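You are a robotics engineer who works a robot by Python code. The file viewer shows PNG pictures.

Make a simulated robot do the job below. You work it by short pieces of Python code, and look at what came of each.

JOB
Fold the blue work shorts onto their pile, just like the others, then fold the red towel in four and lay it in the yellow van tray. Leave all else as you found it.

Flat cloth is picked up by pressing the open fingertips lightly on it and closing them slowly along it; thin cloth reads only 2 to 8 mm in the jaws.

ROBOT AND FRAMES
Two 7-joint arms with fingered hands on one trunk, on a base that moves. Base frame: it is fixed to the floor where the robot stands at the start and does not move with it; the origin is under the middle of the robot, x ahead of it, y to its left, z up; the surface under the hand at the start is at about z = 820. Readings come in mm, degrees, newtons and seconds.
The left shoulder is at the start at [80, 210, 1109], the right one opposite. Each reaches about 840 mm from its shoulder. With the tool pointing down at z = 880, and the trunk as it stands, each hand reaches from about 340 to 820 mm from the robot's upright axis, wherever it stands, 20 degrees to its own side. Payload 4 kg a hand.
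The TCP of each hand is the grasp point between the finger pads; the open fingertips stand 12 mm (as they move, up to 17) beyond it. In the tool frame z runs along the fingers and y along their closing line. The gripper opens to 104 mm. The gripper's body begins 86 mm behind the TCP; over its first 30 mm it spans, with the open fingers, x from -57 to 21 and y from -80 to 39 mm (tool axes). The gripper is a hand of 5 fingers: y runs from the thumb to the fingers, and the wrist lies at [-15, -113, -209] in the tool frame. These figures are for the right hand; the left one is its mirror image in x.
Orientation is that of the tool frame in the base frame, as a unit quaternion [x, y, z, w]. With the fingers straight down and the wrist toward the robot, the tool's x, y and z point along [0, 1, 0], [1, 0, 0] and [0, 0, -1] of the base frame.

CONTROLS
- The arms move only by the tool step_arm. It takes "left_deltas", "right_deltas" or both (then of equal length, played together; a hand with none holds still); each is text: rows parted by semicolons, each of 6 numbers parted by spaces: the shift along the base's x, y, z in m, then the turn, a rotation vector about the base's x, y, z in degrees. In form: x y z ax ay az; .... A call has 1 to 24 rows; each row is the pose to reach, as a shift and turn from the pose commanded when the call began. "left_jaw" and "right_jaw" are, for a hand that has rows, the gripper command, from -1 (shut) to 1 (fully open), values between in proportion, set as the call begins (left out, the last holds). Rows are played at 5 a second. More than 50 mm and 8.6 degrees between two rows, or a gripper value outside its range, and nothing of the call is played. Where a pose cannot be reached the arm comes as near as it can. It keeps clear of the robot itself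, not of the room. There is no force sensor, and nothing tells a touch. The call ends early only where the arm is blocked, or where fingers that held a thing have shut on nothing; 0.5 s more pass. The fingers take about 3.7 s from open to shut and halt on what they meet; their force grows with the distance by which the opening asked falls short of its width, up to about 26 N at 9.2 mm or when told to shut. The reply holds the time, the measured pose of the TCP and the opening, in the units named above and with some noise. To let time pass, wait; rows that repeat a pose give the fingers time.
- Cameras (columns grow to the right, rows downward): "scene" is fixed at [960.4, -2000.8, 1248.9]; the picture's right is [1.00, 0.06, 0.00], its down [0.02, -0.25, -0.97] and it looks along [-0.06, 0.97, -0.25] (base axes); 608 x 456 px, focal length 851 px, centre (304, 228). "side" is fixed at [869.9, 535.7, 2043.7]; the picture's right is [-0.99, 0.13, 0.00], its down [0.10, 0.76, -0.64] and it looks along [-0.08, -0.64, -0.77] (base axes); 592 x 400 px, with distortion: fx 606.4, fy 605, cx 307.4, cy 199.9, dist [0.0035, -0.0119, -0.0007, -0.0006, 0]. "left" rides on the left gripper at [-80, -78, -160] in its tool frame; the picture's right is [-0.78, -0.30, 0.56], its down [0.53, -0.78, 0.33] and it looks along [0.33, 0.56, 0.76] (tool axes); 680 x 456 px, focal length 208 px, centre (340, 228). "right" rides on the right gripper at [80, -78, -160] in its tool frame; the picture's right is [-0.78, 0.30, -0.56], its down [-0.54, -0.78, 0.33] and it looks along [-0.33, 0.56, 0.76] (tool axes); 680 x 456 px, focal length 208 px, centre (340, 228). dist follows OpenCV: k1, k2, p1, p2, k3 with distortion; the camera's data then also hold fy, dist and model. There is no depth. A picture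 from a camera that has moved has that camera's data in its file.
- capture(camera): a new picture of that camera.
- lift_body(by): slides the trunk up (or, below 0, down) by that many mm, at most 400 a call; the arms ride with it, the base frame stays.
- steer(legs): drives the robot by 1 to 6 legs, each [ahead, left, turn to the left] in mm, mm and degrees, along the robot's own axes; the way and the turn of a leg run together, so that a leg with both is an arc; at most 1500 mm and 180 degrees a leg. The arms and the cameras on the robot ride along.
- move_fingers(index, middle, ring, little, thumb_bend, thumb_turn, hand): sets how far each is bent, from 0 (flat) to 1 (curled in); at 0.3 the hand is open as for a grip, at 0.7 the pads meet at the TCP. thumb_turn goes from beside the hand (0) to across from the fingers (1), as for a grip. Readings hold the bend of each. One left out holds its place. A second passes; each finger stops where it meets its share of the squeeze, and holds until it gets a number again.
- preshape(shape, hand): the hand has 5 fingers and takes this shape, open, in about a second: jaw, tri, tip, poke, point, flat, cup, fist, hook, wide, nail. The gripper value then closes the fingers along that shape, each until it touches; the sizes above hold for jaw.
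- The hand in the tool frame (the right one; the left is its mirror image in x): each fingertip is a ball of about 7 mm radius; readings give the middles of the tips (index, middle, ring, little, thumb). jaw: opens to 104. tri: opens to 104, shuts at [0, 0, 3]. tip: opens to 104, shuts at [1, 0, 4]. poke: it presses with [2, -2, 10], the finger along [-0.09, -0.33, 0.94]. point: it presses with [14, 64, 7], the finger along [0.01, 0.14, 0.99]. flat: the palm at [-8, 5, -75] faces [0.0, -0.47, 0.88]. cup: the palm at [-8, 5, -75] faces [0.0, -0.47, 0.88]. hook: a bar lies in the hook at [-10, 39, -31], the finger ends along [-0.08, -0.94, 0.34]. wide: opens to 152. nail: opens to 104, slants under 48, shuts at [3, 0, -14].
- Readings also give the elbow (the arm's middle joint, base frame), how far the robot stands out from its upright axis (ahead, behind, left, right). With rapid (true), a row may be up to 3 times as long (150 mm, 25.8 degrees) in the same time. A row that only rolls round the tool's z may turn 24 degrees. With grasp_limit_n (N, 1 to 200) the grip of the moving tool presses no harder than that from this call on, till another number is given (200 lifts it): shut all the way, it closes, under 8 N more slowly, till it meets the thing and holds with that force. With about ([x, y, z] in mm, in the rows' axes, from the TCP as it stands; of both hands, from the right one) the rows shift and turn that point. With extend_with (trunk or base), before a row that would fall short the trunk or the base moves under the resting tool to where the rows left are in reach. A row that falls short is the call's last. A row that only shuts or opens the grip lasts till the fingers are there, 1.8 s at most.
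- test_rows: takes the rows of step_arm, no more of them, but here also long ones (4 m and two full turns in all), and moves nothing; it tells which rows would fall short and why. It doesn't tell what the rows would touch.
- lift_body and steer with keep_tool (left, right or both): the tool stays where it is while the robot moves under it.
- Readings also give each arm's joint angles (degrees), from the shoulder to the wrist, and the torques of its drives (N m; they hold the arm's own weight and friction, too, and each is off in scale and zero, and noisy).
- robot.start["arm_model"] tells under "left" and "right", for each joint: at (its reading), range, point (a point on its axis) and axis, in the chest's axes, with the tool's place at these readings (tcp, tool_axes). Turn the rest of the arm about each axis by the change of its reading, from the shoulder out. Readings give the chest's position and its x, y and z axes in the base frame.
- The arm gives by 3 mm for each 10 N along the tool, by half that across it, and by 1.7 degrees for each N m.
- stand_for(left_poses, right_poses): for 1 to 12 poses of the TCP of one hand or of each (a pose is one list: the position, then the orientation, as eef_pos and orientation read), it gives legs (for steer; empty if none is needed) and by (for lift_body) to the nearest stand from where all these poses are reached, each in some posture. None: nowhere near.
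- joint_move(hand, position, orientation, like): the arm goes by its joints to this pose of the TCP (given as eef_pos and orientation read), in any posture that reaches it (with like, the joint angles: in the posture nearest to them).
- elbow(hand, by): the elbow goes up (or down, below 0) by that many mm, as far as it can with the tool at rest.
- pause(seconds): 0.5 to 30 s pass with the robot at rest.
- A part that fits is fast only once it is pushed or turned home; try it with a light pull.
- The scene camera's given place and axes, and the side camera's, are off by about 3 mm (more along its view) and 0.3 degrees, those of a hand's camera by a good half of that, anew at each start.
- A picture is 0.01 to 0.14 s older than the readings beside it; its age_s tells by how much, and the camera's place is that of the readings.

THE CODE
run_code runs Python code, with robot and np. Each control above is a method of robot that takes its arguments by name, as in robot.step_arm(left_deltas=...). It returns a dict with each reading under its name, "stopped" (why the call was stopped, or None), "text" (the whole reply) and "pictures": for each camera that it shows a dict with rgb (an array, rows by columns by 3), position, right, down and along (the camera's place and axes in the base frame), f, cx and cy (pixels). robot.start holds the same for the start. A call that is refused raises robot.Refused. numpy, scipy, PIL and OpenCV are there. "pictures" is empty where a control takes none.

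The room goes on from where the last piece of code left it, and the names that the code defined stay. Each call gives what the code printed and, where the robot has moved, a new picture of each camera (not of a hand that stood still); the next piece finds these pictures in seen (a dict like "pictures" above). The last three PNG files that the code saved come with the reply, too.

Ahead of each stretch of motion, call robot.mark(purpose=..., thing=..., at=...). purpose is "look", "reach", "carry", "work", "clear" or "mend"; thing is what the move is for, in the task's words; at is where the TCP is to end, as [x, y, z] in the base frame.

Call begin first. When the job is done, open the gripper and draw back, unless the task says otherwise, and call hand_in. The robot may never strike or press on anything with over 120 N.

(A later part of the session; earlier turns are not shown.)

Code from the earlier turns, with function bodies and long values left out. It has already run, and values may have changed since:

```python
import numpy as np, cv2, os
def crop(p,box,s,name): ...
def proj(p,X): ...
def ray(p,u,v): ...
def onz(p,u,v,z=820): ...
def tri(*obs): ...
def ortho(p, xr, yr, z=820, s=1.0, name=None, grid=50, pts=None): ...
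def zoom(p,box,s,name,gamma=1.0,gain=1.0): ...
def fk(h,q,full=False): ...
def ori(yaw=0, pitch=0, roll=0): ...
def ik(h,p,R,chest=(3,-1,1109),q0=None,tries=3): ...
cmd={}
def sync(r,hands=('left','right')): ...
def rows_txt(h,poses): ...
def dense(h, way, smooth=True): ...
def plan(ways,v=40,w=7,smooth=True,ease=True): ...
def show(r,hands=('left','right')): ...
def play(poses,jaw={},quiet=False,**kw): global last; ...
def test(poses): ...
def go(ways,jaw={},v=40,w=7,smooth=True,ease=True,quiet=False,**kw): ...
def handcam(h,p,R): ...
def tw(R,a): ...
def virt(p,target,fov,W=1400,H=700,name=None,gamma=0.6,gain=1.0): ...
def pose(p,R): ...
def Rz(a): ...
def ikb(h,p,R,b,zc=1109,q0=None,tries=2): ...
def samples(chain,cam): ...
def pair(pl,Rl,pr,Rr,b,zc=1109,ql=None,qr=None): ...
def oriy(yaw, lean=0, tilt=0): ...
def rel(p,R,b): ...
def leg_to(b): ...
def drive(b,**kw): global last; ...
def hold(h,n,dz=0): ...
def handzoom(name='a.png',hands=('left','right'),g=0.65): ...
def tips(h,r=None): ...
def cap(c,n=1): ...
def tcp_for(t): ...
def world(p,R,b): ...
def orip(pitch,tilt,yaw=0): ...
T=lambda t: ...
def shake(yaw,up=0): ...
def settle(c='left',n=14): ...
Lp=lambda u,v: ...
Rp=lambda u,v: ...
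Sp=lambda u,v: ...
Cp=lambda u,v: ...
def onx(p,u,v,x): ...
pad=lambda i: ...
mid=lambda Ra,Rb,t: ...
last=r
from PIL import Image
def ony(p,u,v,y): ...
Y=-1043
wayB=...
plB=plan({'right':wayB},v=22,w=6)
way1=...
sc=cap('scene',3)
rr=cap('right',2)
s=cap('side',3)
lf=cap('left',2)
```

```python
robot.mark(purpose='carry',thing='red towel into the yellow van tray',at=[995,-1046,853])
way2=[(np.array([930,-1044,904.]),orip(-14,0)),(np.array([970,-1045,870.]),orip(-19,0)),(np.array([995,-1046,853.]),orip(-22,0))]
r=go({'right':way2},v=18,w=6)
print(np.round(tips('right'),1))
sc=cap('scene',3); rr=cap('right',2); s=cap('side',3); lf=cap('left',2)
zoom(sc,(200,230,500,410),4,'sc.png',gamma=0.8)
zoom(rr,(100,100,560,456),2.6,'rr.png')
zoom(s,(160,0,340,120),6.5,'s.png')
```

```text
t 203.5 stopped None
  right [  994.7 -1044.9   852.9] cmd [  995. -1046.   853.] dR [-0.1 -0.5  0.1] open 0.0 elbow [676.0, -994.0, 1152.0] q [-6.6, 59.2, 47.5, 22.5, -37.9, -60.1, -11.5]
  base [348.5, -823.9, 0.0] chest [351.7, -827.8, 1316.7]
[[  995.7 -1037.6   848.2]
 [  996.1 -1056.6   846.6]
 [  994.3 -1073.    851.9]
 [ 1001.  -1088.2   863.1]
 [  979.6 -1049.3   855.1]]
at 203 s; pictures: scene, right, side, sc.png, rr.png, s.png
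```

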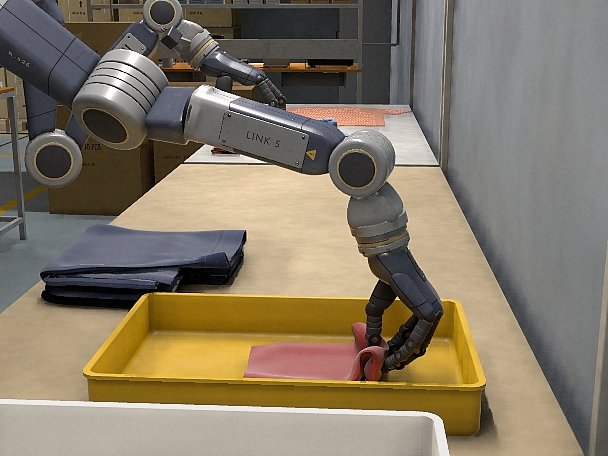

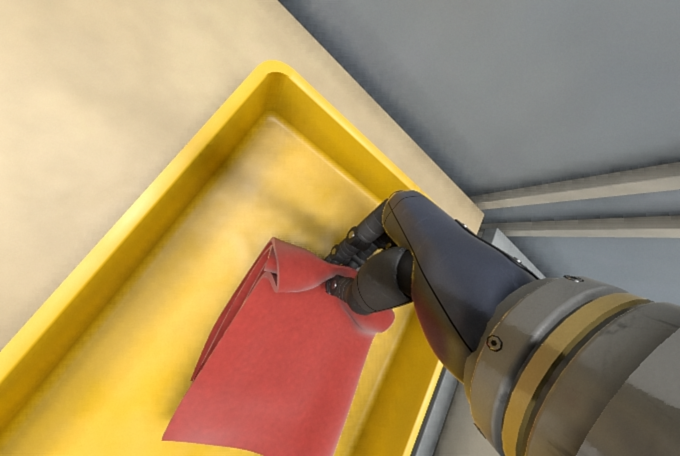

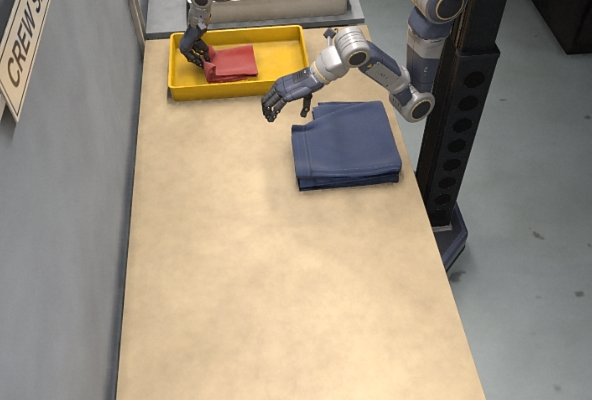

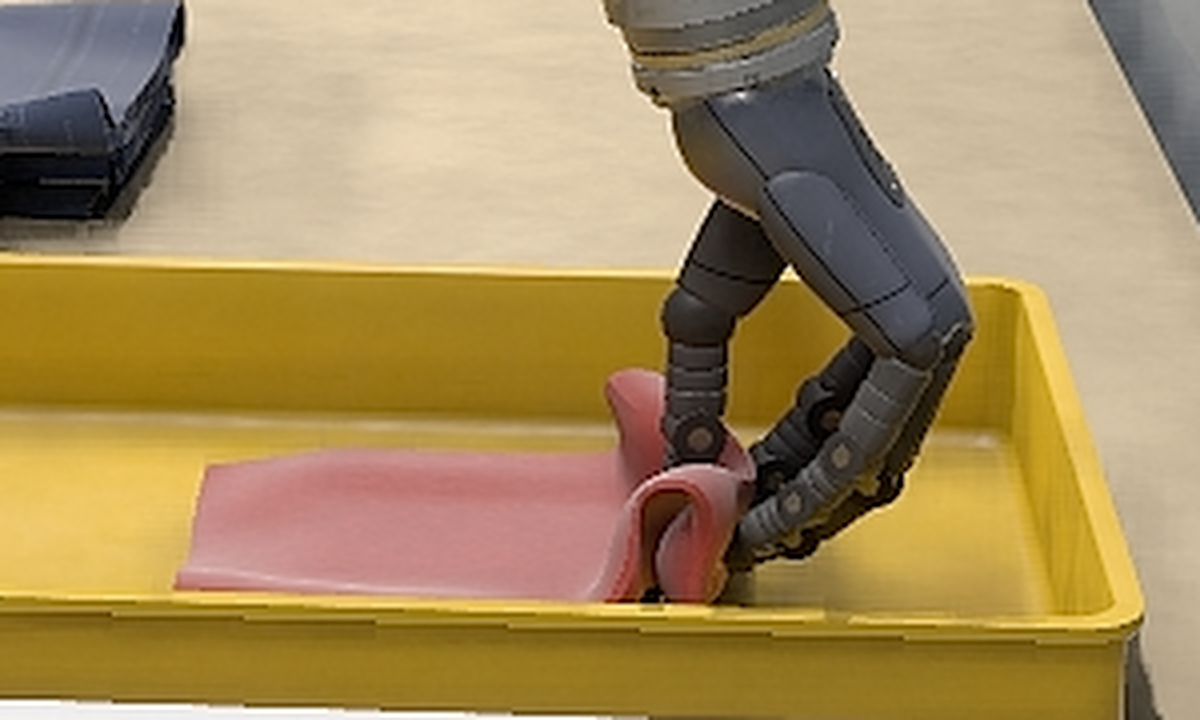

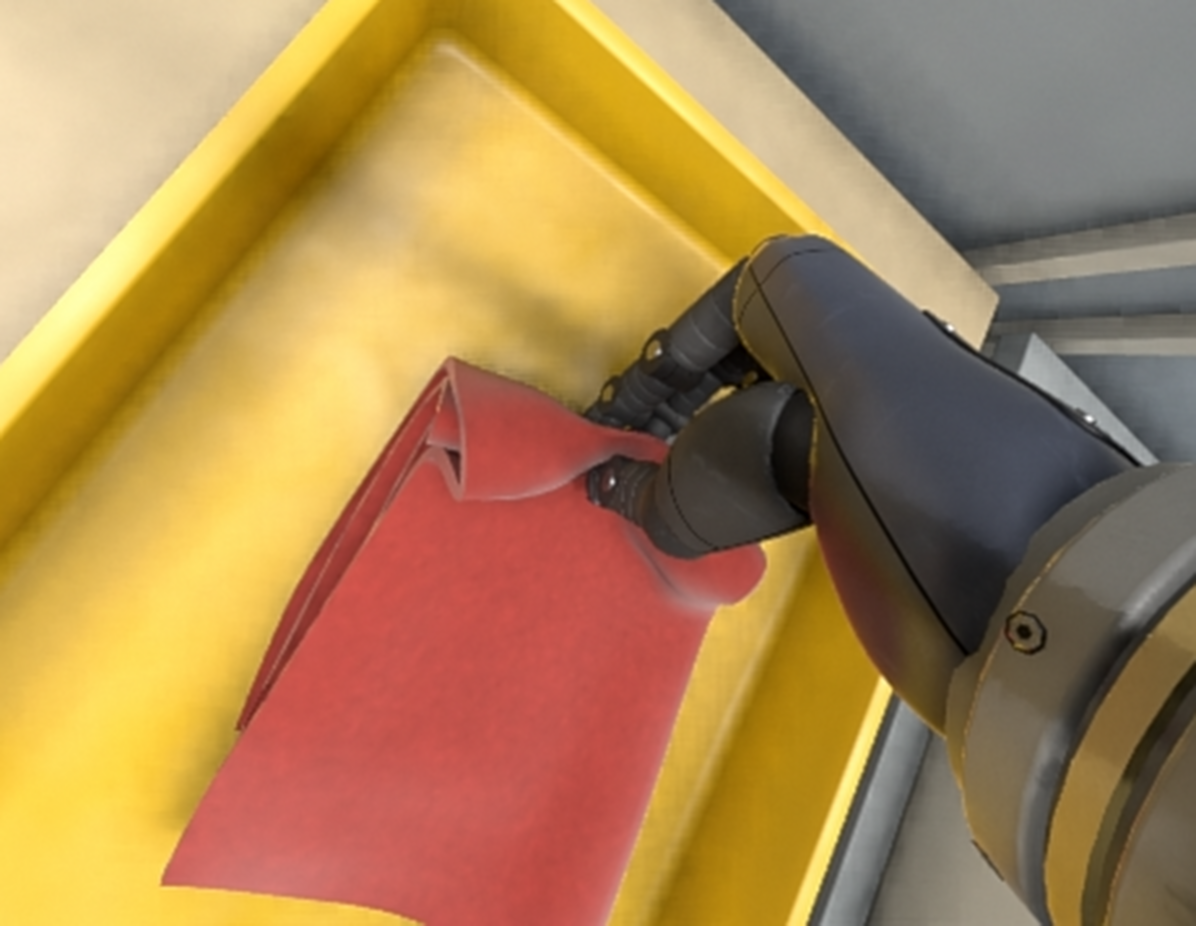

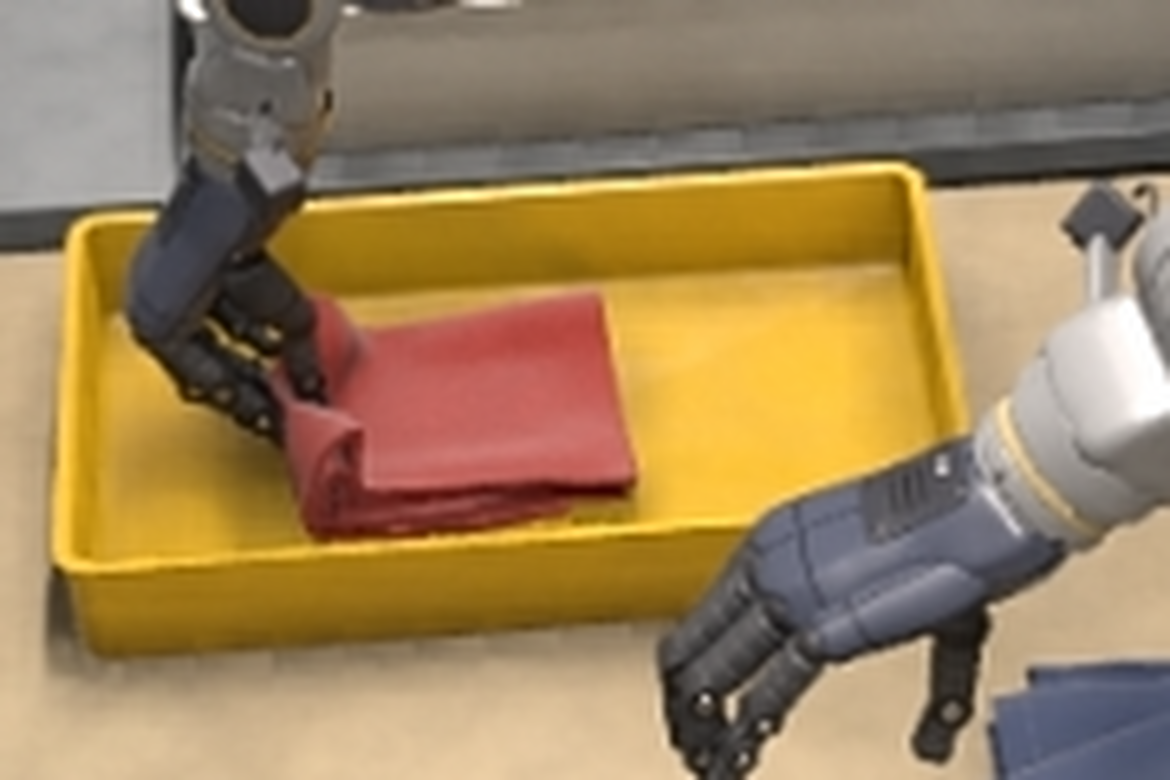

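```python
rr=cap('right',4); s=cap('side',6); sc=cap('scene',4); lf=cap('left',4)
R_=lambda u,v:(rr,100+u/2.6,100+v/2.6)
S_=lambda u,v:(s,160+u/6.5,v/6.5)
C_=lambda u,v:(sc,200+u/4,230+v/4)
print('top open corner',tri(R_(162,884),S_(636,483),C_(207,464)))
print('top fold corner',tri(S_(600,294),C_(175,585)))
print('bottom corner',tri(R_(238,730),S_(570,510)), onz(*R_(238,730),827))
print('knuckle',ony(*C_(973,325),-1050),'mid joint',ony(*C_(905,485),-1055))
print('rim inner', onz(*C_(1015,292),890), onz(*C_(1112,605),890))
print('floor far corner',tri(R_(443,37),C_(1000,440)), )
print('floor far -y corner',onz(*S_(110,318),824))
zoom(lf,(520,0,680,110),7,'lf.png')
zoom(rr,(140,220,420,456),4.5,'rr.png')
```

```text
top open corner (array([ 829.6017638 , -995.65213122,  839.40910452]), [array([ 0.3, -3.6]), array([ 0.1, -0.5]), array([-0.5, -0. ])])
top fold corner (array([  837.34534367, -1124.34299454,   855.38194355]), [array([-0., -0.]), array([0., 0.])])
bottom corner (array([ 862.08175608, -992.68981502,  827.97709792]), [array([ 0.3, -2. ]), array([ 0.3, -0.3])]) [ 860.09622619 -993.46554186  827.        ]
knuckle [ 1063.56857624 -1050.           910.95300721] mid joint [ 1045.15048565 -1055.           862.34593215]
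rim inner [1086.32310153 -958.80833795  890.        ] [ 1085.1627357  -1198.42437518   890.        ]
floor far corner (array([1087.94312348, -920.80928729,  824.32822393]), [array([ 0.2, -0.3]), array([-0.2,  0.1])])
floor far -y corner [ 1085.4769104  -1179.36179457   824.        ]
at 203 s; pictures: lf.png, rr.png
```

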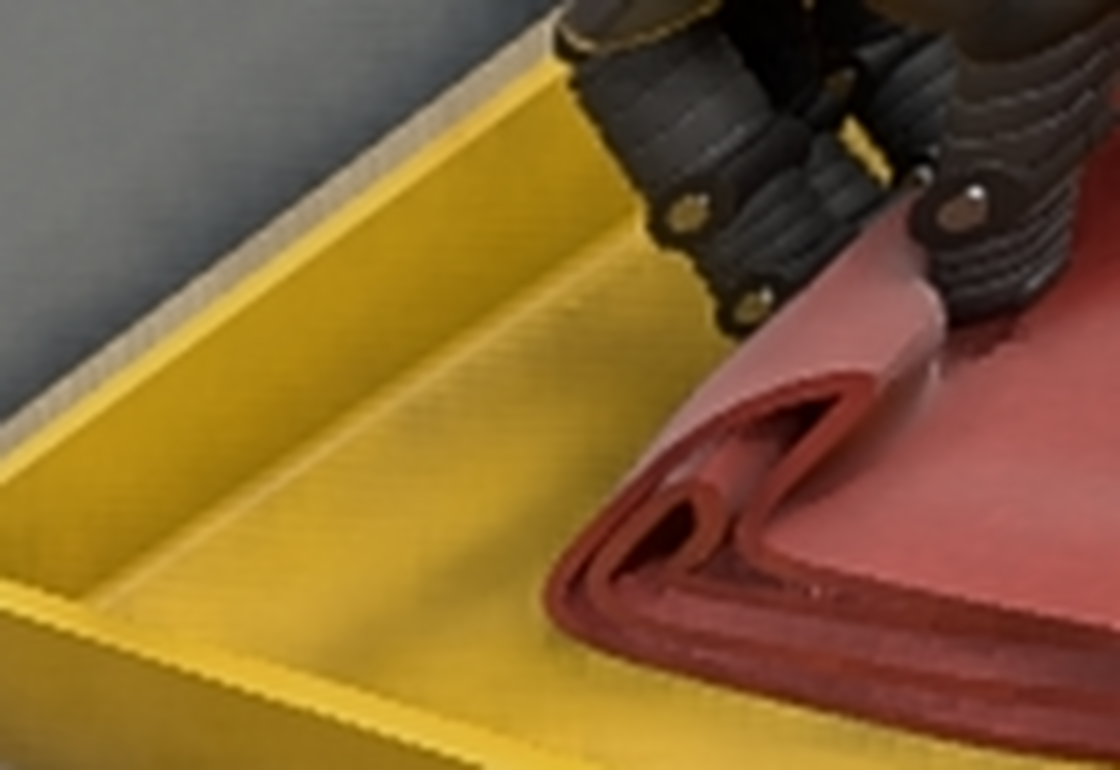

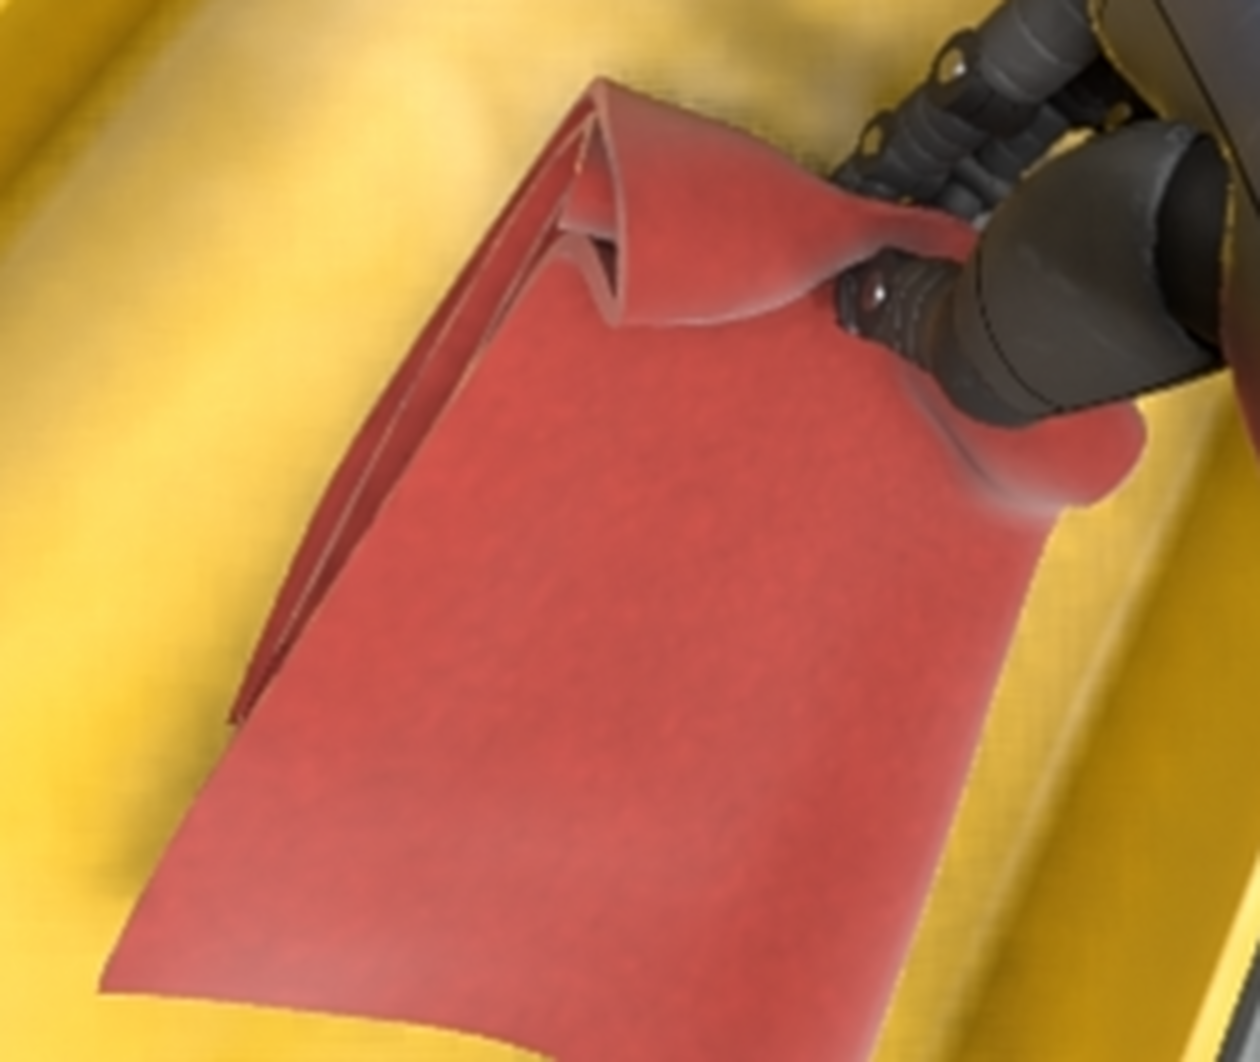

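```python
def thumbpose(x,z,p,ty=-22,y=-1047):
    R=orip(p,0); return (np.array([x,y,z])-R@np.array([0,ty,3.]),R)
OUT=np.array([[0,29,4],[0,42,-10],[0,54,-27],[0,45,-79],[0,22,11]],float)
rows=[thumbpose(990,847,-20,-16),thumbpose(991,847,-17,-18),thumbpose(992,848,-13,-20),thumbpose(994,848,-8),thumbpose(997,848,-3),thumbpose(1000,848,2),thumbpose(1003,848,6)]
for p,R in rows:
    W=p+OUT@R.T; print(np.round(p),np.round(W[:,[0,2]]).tolist())
pre=[(np.array([1000,-1046,848.]),orip(-22,0)),(np.array([1005,-1046,844.]),orip(-22,0))]
t=test({'right':pre+rows})
if 'every row is in reach' in t['text']:
    play({'right':pre})
    robot.mark(purpose='work',thing='red towel: smooth the fold down',at=list(np.round(rows[-1][0])))
    r=play({'right':rows},jaw={'right':-0.45})
    print(np.round(tips('right'),1))
    rr=cap('right',3); s=cap('side',4); sc=cap('scene',3); lf=cap('left',3)
    a=zoom(lf,(520,0,680,110),5,None); b=zoom(sc,(220,270,490,400),800/270,None,gamma=0.8)
    Image.fromarray(np.vstack([a,b[:,:800]])).save('lf.png')
    zoom(rr,(100,180,440,456),3.6,'rr.png')
    zoom(s,(160,0,340,120),6.5,'s.png')
```

```text
[ 1006. -1047.   844.] [[1032.0, 831.0], [1049.0, 839.0], [1066.0, 851.0], [1075.0, 903.0], [1023.0, 826.0]]
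[ 1009. -1047.   845.] [[1036.0, 832.0], [1052.0, 842.0], [1069.0, 855.0], [1075.0, 907.0], [1027.0, 828.0]]
[ 1012. -1047.   846.] [[1040.0, 836.0], [1055.0, 847.0], [1071.0, 861.0], [1074.0, 913.0], [1031.0, 831.0]]
[ 1016. -1047.   848.] [[1044.0, 840.0], [1059.0, 852.0], [1073.0, 867.0], [1072.0, 920.0], [1036.0, 834.0]]
[ 1019. -1047.   850.] [[1048.0, 844.0], [1062.0, 858.0], [1074.0, 874.0], [1068.0, 926.0], [1041.0, 838.0]]
[ 1022. -1047.   852.] [[1051.0, 849.0], [1064.0, 863.0], [1075.0, 881.0], [1064.0, 932.0], [1044.0, 842.0]]
[ 1025. -1047.   853.] [[1054.0, 852.0], [1065.0, 868.0], [1075.0, 886.0], [1061.0, 937.0], [1048.0, 845.0]]
every row is in reach
right fingertips at the last pose, as now bent (base frame): [[1027.0, -1039.0, 850.0], [1029.0, -1058.0, 849.0], [1025.0, -1074.0, 853.0], [1025.0, -1089.0, 866.0], [1010.0, -1050.0, 849.0]]
t 204.4 stopped None
  right [ 1005.2 -1044.9   844.4] cmd [ 1005. -1046.   844.] dR [-0.1 -0.3  0.1] open 0.0 elbow [690.0, -1017.0, 1170.0] q [-1.3, 63.4, 45.2, 9.5, -40.7, -54.8, -6.6]
  base [348.5, -823.9, 0.0] chest [351.2, -827.8, 1316.7]
t 206.3 stopped None
  right [ 1024.1 -1046.    853.5] cmd [ 1024.6 -1047.    853.3] dR [-0.  -0.2  0.2] open 22.1 elbow [609.0, -953.0, 1091.0] q [-20.3, 43.5, 56.1, 49.0, -14.5, -39.6, -30.9]
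  base [348.5, -823.9, 0.0] chest [351.6, -827.7, 1315.9]
[[ 1040.5 -1040.2   852.4]
 [ 1040.  -1057.5   852. ]
 [ 1038.  -1074.    855.4]
 [ 1038.3 -1089.2   867.4]
 [ 1010.3 -1045.2   851.1]]
at 207 s; pictures: scene, right, side, lf.png, rr.png, s.png
```

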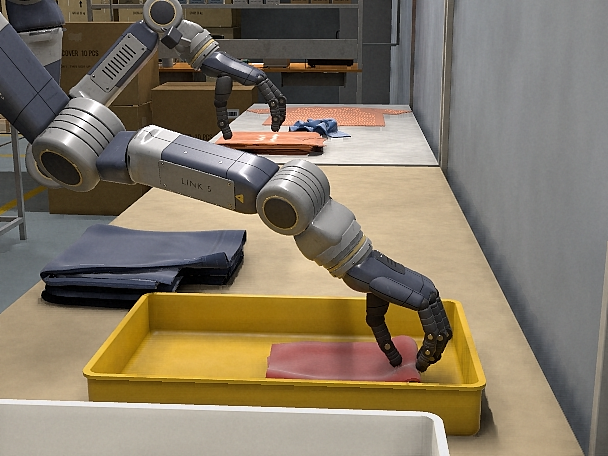

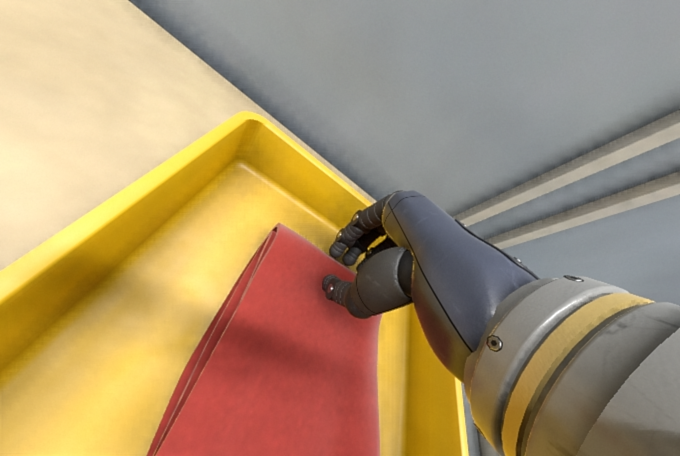

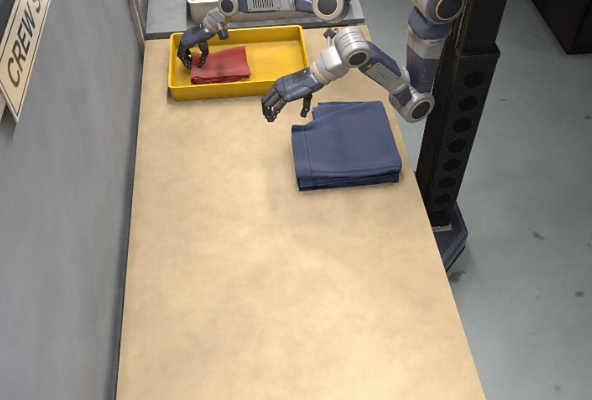

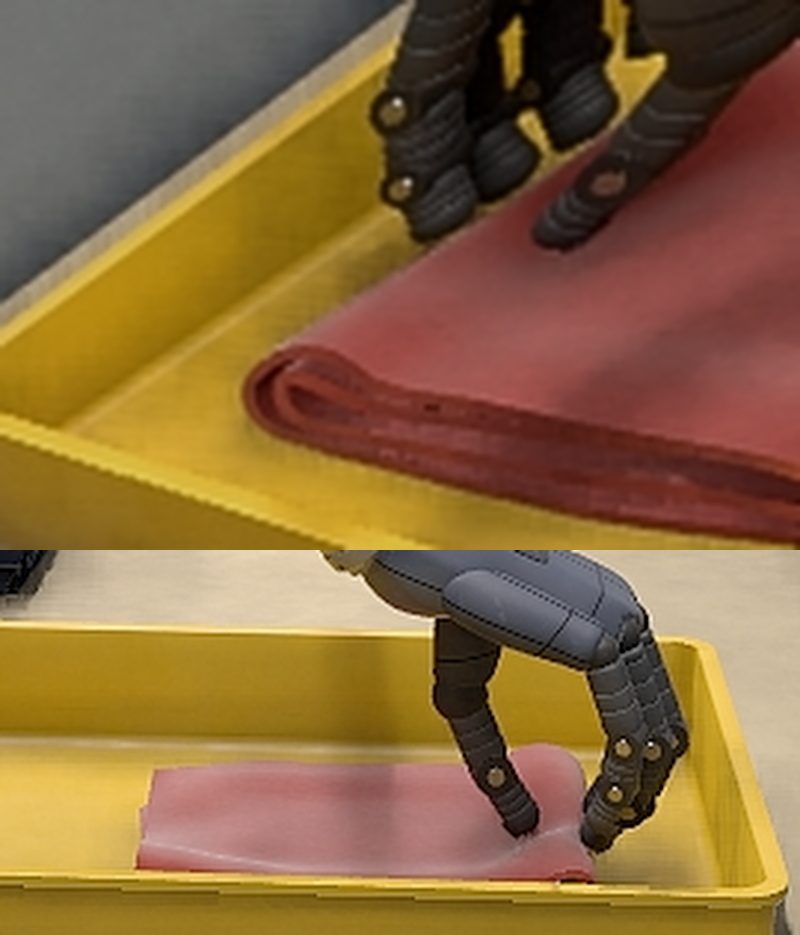

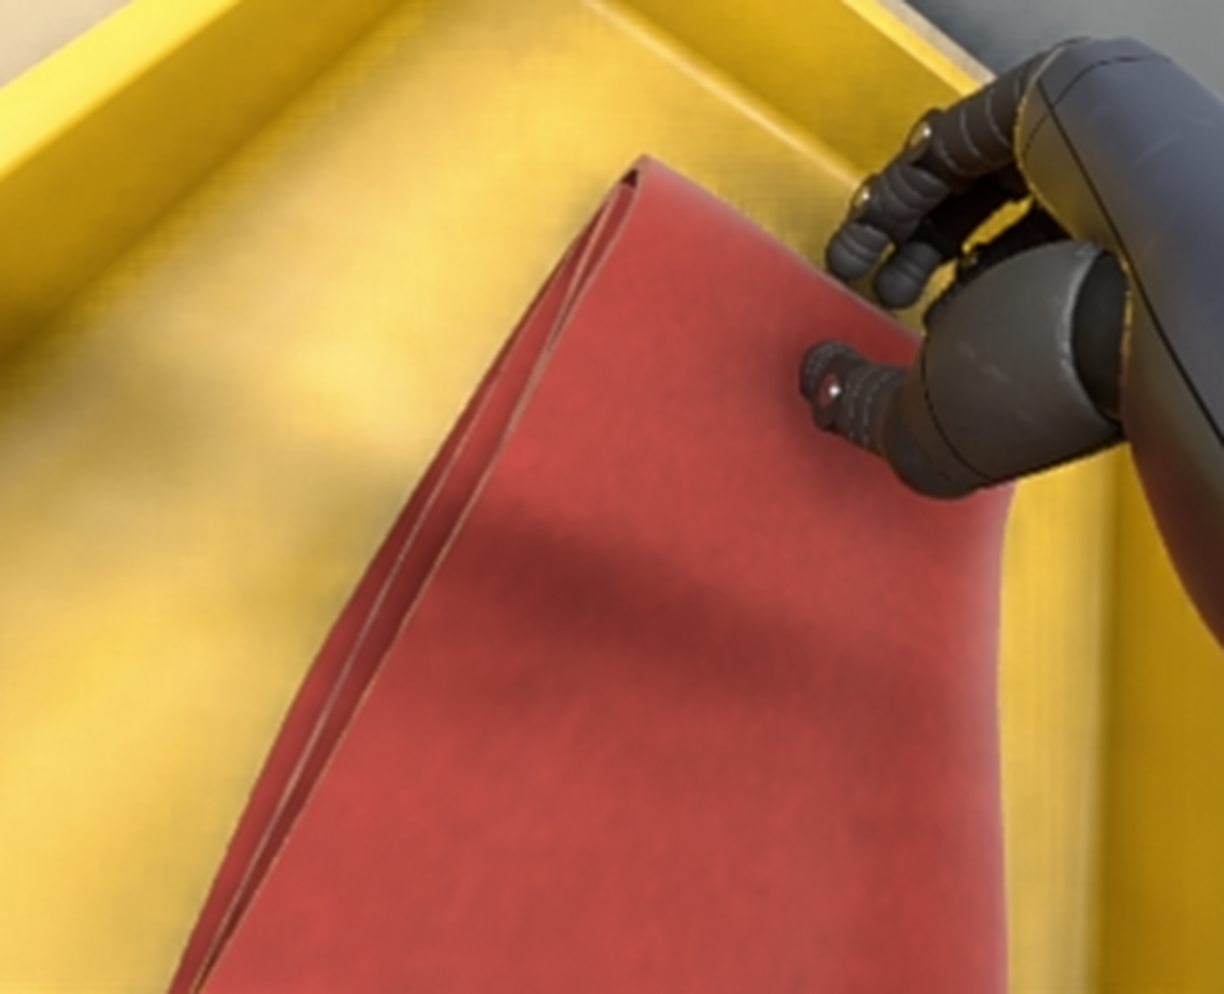

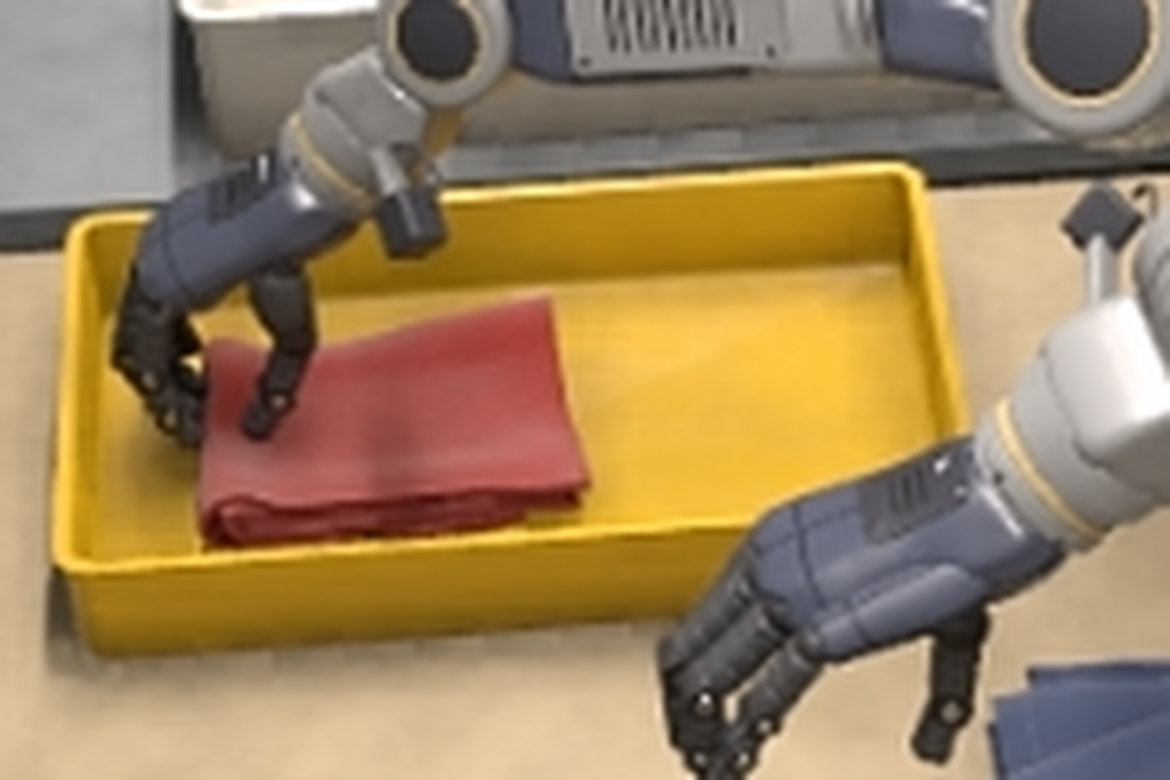

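```python
s=cap('side',10); lf=cap('left',5); rr=cap('right',4)
zoom(s,(180,35,270,95),13,'s.png',gamma=0.8)
zoom(lf,(560,0,680,130),8,'lf.png',gamma=0.7)
S_=lambda u,v:(s,160+u/6.5,v/6.5)
print(onz(*S_(591,483),839), onz(*S_(582,503),831), onz(*S_(522,520),827), onz(*S_(551,297),850), onz(*S_(205,345),842), onz(*S_(200,520),836))
print(tips('right'))
```

```text
[ 851.79170675 -996.60333912  839.        ] [ 857.02003111 -992.08185383  831.        ] [ 886.52759017 -987.89634519  827.        ] [  861.79498218 -1132.45395001   850.        ] [ 1035.16301688 -1125.68089893   842.        ] [1039.1902566 -996.0815191  836.       ]
[[ 1040.50123749 -1040.15382261   852.35474083]
 [ 1039.98577441 -1057.45540259   851.99470174]
 [ 1037.95579468 -1073.96068584   855.39393796]
 [ 1038.31216269 -1089.15791478   867.39923822]
 [ 1010.27528332 -1045.23941178   851.10235236]]
at 207 s; pictures: s.png, lf.png
```

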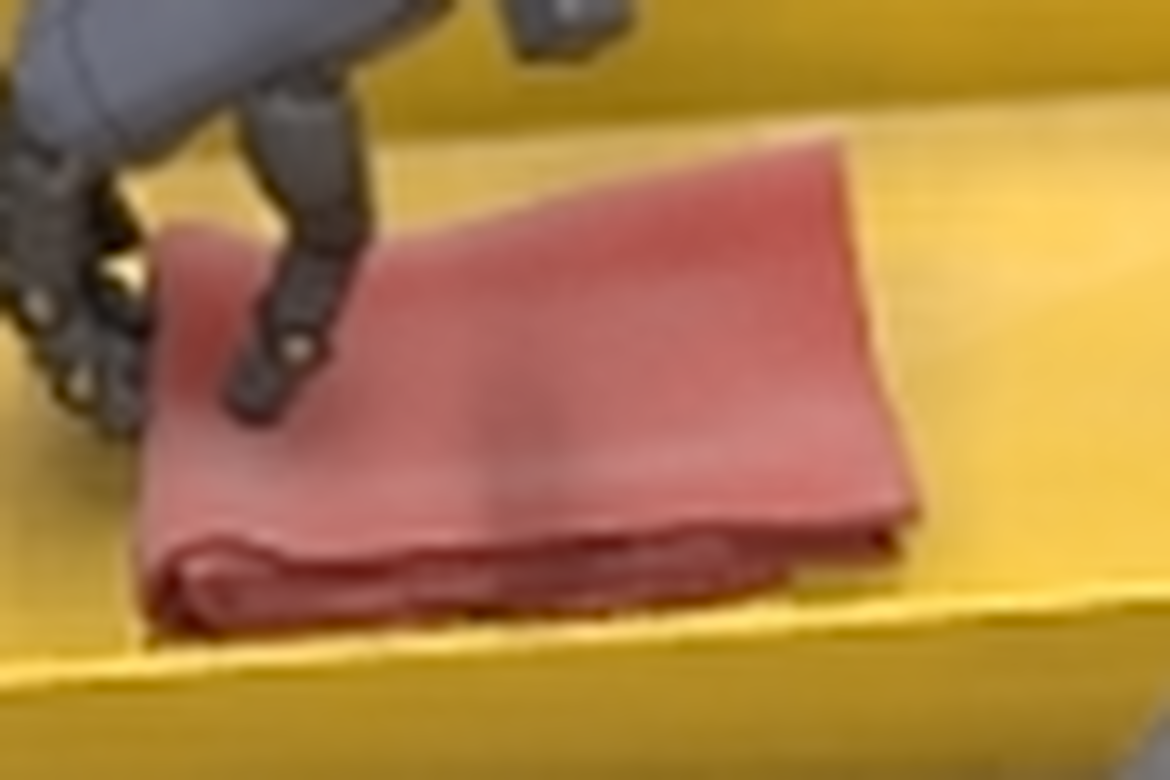

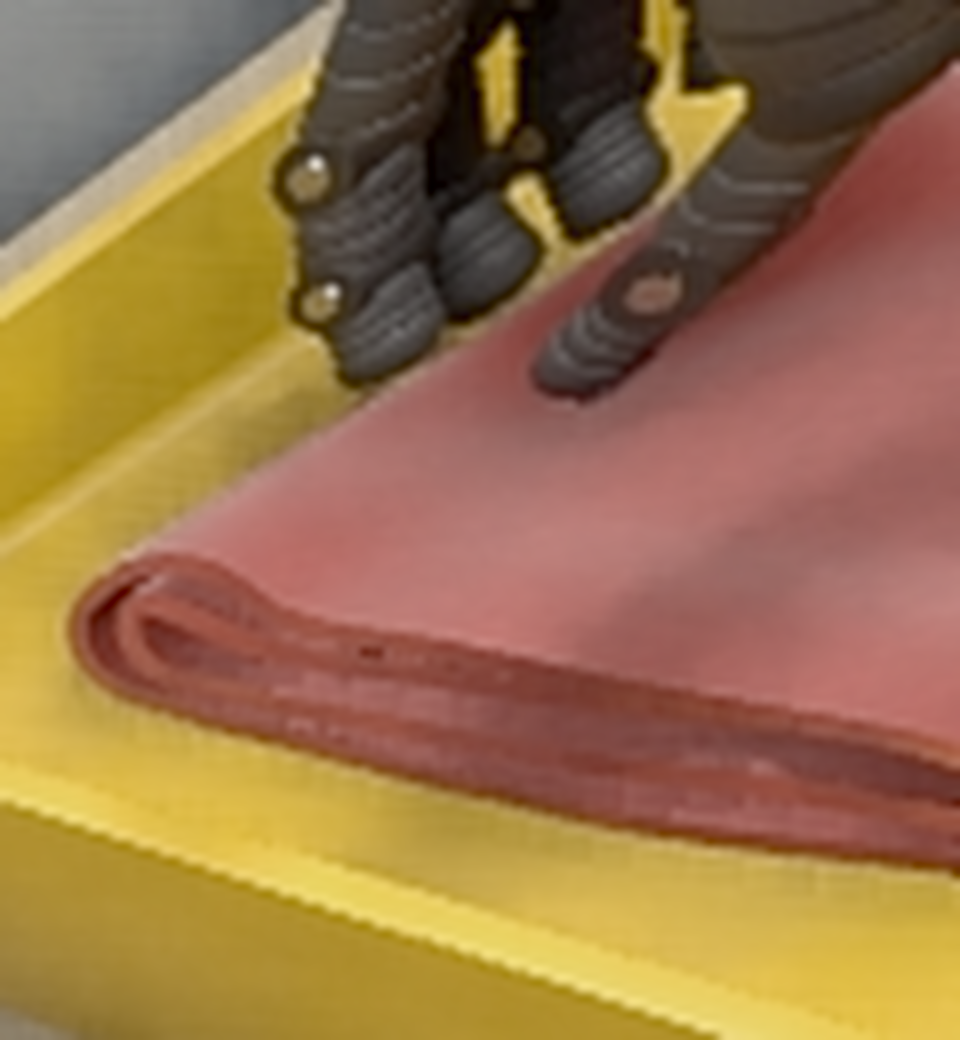

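```python
th=np.array(last['right_fingertips'][4]); print(th)
def thp(x,y,z,p):
    R=orip(p,0); return (np.array([x,y,z])-R@th,R)
rows=[thp(1011,-1048,847.5,10),thp(1015,-1048,846,13),thp(1021,-1048,846,17),thp(1027,-1048,846,21),thp(1032,-1048,846,24),thp(1035,-1048,846,26)]
OUT=np.array([[0,24,4],[0,37,-10],[0,51,-27],[0,45,-79]],float)
for p,R in rows:
    W=p+OUT@R.T; print(np.round(p),np.round(W[:,[0,2]]).tolist())
t=test({'right':rows})
if 'every row is in reach' in t['text']:
    robot.mark(purpose='work',thing='red towel: even the hems',at=list(np.round(rows[-1][0])))
    r=play({'right':rows})
    print(np.round(tips('right'),1))
    rr=cap('right',3); s=cap('side',8); sc=cap('scene',3); lf=cap('left',3)
    a=zoom(lf,(520,0,680,110),5,None); b=zoom(sc,(220,270,490,400),800/270,None,gamma=0.8)
    Image.fromarray(np.vstack([a,b[:,:800]])).save('lf.png')
    zoom(rr,(100,180,440,456),3.6,'rr.png')
    zoom(s,(180,35,270,95),13,'s.png',gamma=0.8)
```

```text
[  0.8 -14.    0.9]
[ 1025. -1049.   851.] [[1049.0, 851.0], [1059.0, 867.0], [1070.0, 886.0], [1055.0, 936.0]]
[ 1028. -1049.   850.] [[1053.0, 852.0], [1062.0, 868.0], [1072.0, 888.0], [1055.0, 937.0]]
[ 1034. -1049.   851.] [[1058.0, 854.0], [1067.0, 871.0], [1075.0, 892.0], [1054.0, 940.0]]
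[ 1040. -1049.   852.] [[1064.0, 857.0], [1071.0, 874.0], [1078.0, 895.0], [1053.0, 942.0]]
[ 1044. -1049.   853.] [[1068.0, 859.0], [1074.0, 877.0], [1080.0, 898.0], [1053.0, 943.0]]
[ 1047. -1049.   853.] [[1071.0, 860.0], [1076.0, 878.0], [1081.0, 900.0], [1053.0, 944.0]]
every row is in reach
right fingertips at the last pose, as now bent (base frame): [[1063.0, -1042.0, 857.0], [1063.0, -1059.0, 857.0], [1059.0, -1076.0, 859.0], [1055.0, -1091.0, 870.0], [1034.0, -1048.0, 845.0]]
t 208.2 stopped None
  right [ 1046.6 -1048.4   855.3] cmd [ 1047.2 -1048.8   852.9] dR [-0.1 -0.2 -0. ] open 30.9 elbow [569.0, -978.0, 1057.0] q [-17.5, 33.1, 44.6, 48.2, 26.0, -17.9, -55.0]
  base [348.5, -823.9, 0.0] chest [350.7, -827.4, 1316.0]
[[ 1067.2 -1042.9   861. ]
 [ 1068.4 -1059.7   861.7]
 [ 1065.9 -1076.4   865.1]
 [ 1062.1 -1091.1   876.7]
 [ 1028.3 -1047.9   844.2]]
at 208 s; pictures: scene, right, side, lf.png, rr.png, s.png
```

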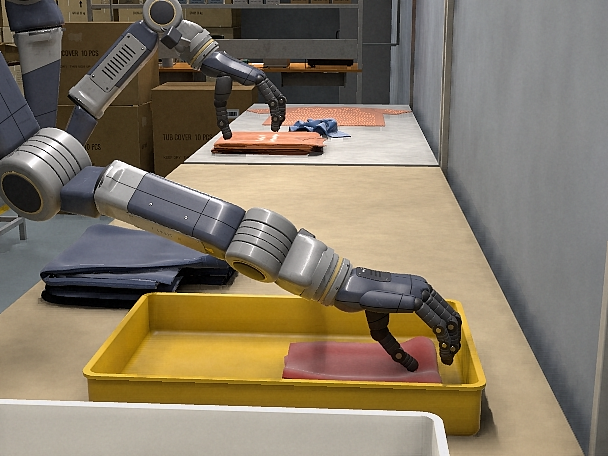

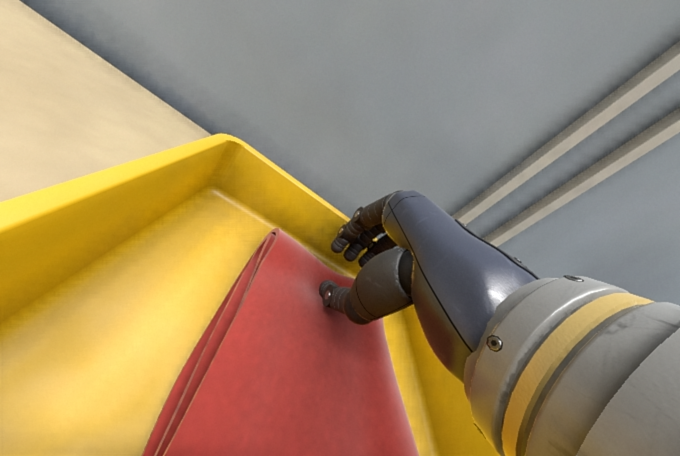

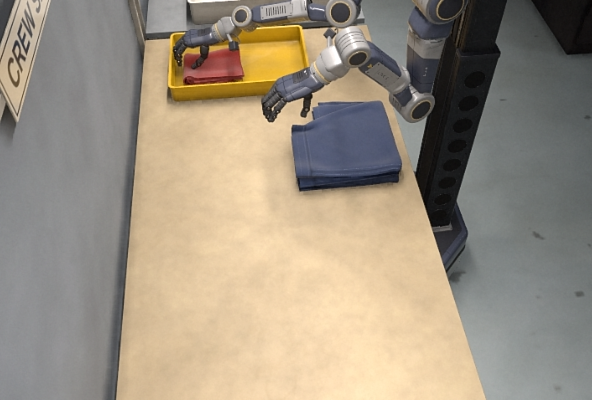

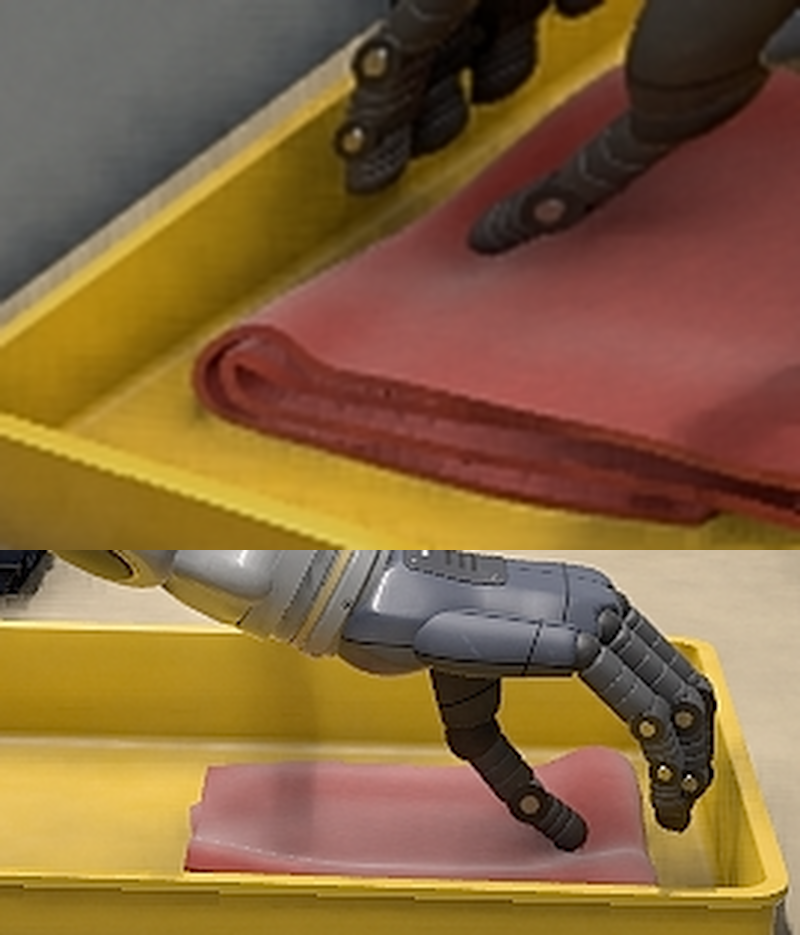

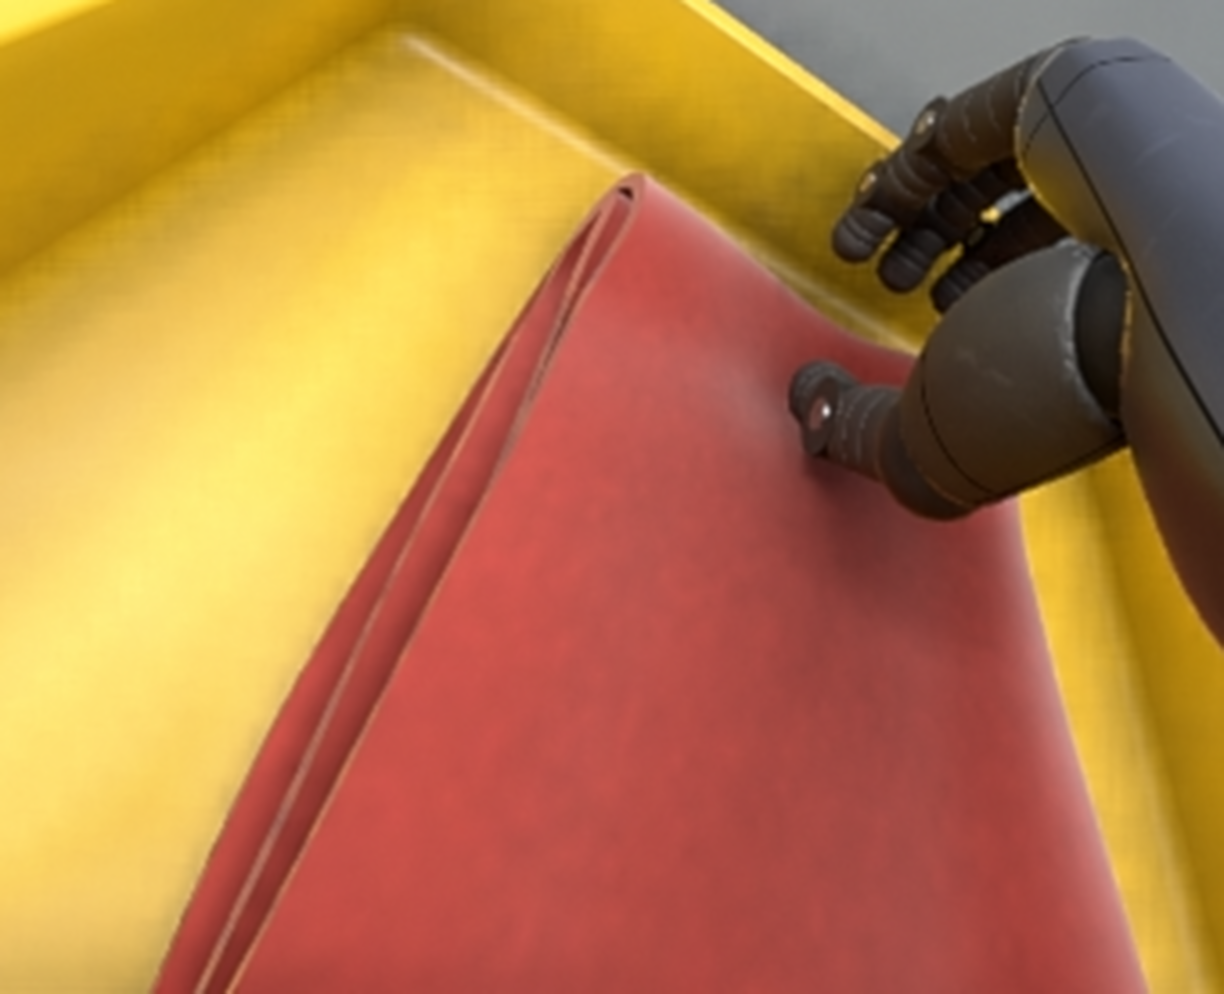

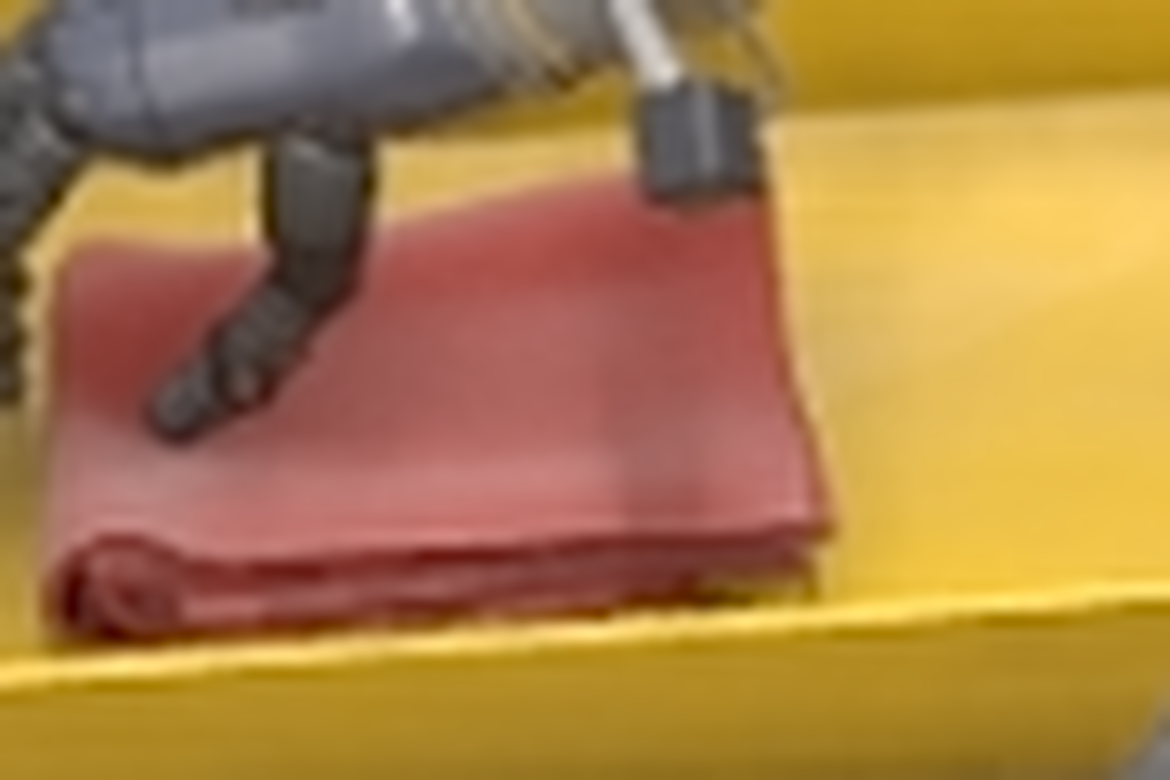

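```python
p0,R0_=cmd['right']
first=[(p0+np.array([0,0,10.]),R0_)]
save=cmd['right']; cmd['right']=first[0]
pl=plan({'right':[(np.array([1035,-1048,905.]),orip(25,0)),(np.array([975,-1046,985.]),orip(20,0)),(np.array([840,-1042,1060.]),orip(12,0))]},v=38,w=6)
cmd['right']=save
pl={'right':first+pl['right']}
print([np.round(p).tolist() for p,_ in pl['right']])
t=test(pl)
if 'every row is in reach' in t['text']:
    robot.mark(purpose='clear',thing='red towel',at=[840,-1042,1060])
    r=play(pl,jaw={'right':1})
    rr=cap('right',4); s=cap('side',8); sc=cap('scene',4); lf=cap('left',3)
    zoom(sc,(20,200,500,440),2.6,'sc.png',gamma=0.8)
    zoom(rr,(100,100,440,400),3.6,'rr.png')
    zoom(s,(160,15,420,205),4.8,'s.png',gamma=0.8)
```

```text
[[1047.0, -1049.0, 863.0], [1043.0, -1048.0, 881.0], [1030.0, -1048.0, 916.0], [1009.0, -1047.0, 947.0], [985.0, -1046.0, 976.0], [956.0, -1045.0, 1000.0], [925.0, -1044.0, 1020.0], [891.0, -1043.0, 1037.0], [857.0, -1042.0, 1053.0], [840.0, -1042.0, 1060.0]]
every row is in reach
right fingertips at the last pose, as now bent (base frame): [[861.0, -1035.0, 1061.0], [862.0, -1052.0, 1061.0], [860.0, -1069.0, 1065.0], [860.0, -1084.0, 1077.0], [820.0, -1040.0, 1054.0]]
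t 210.7 stopped None
  right [  839.1 -1040.3  1060.6] cmd [  840. -1042.  1060.] dR [-0.1 -0.1 -0.1] open 100.0 elbow [492.0, -942.0, 1038.0] q [-47.7, 24.1, 60.5, 120.2, -6.1, -84.1, -21.7]
  base [348.5, -823.9, 0.0] chest [350.6, -827.6, 1316.2]
at 211 s; pictures: scene, right, side, sc.png, rr.png, s.png
```

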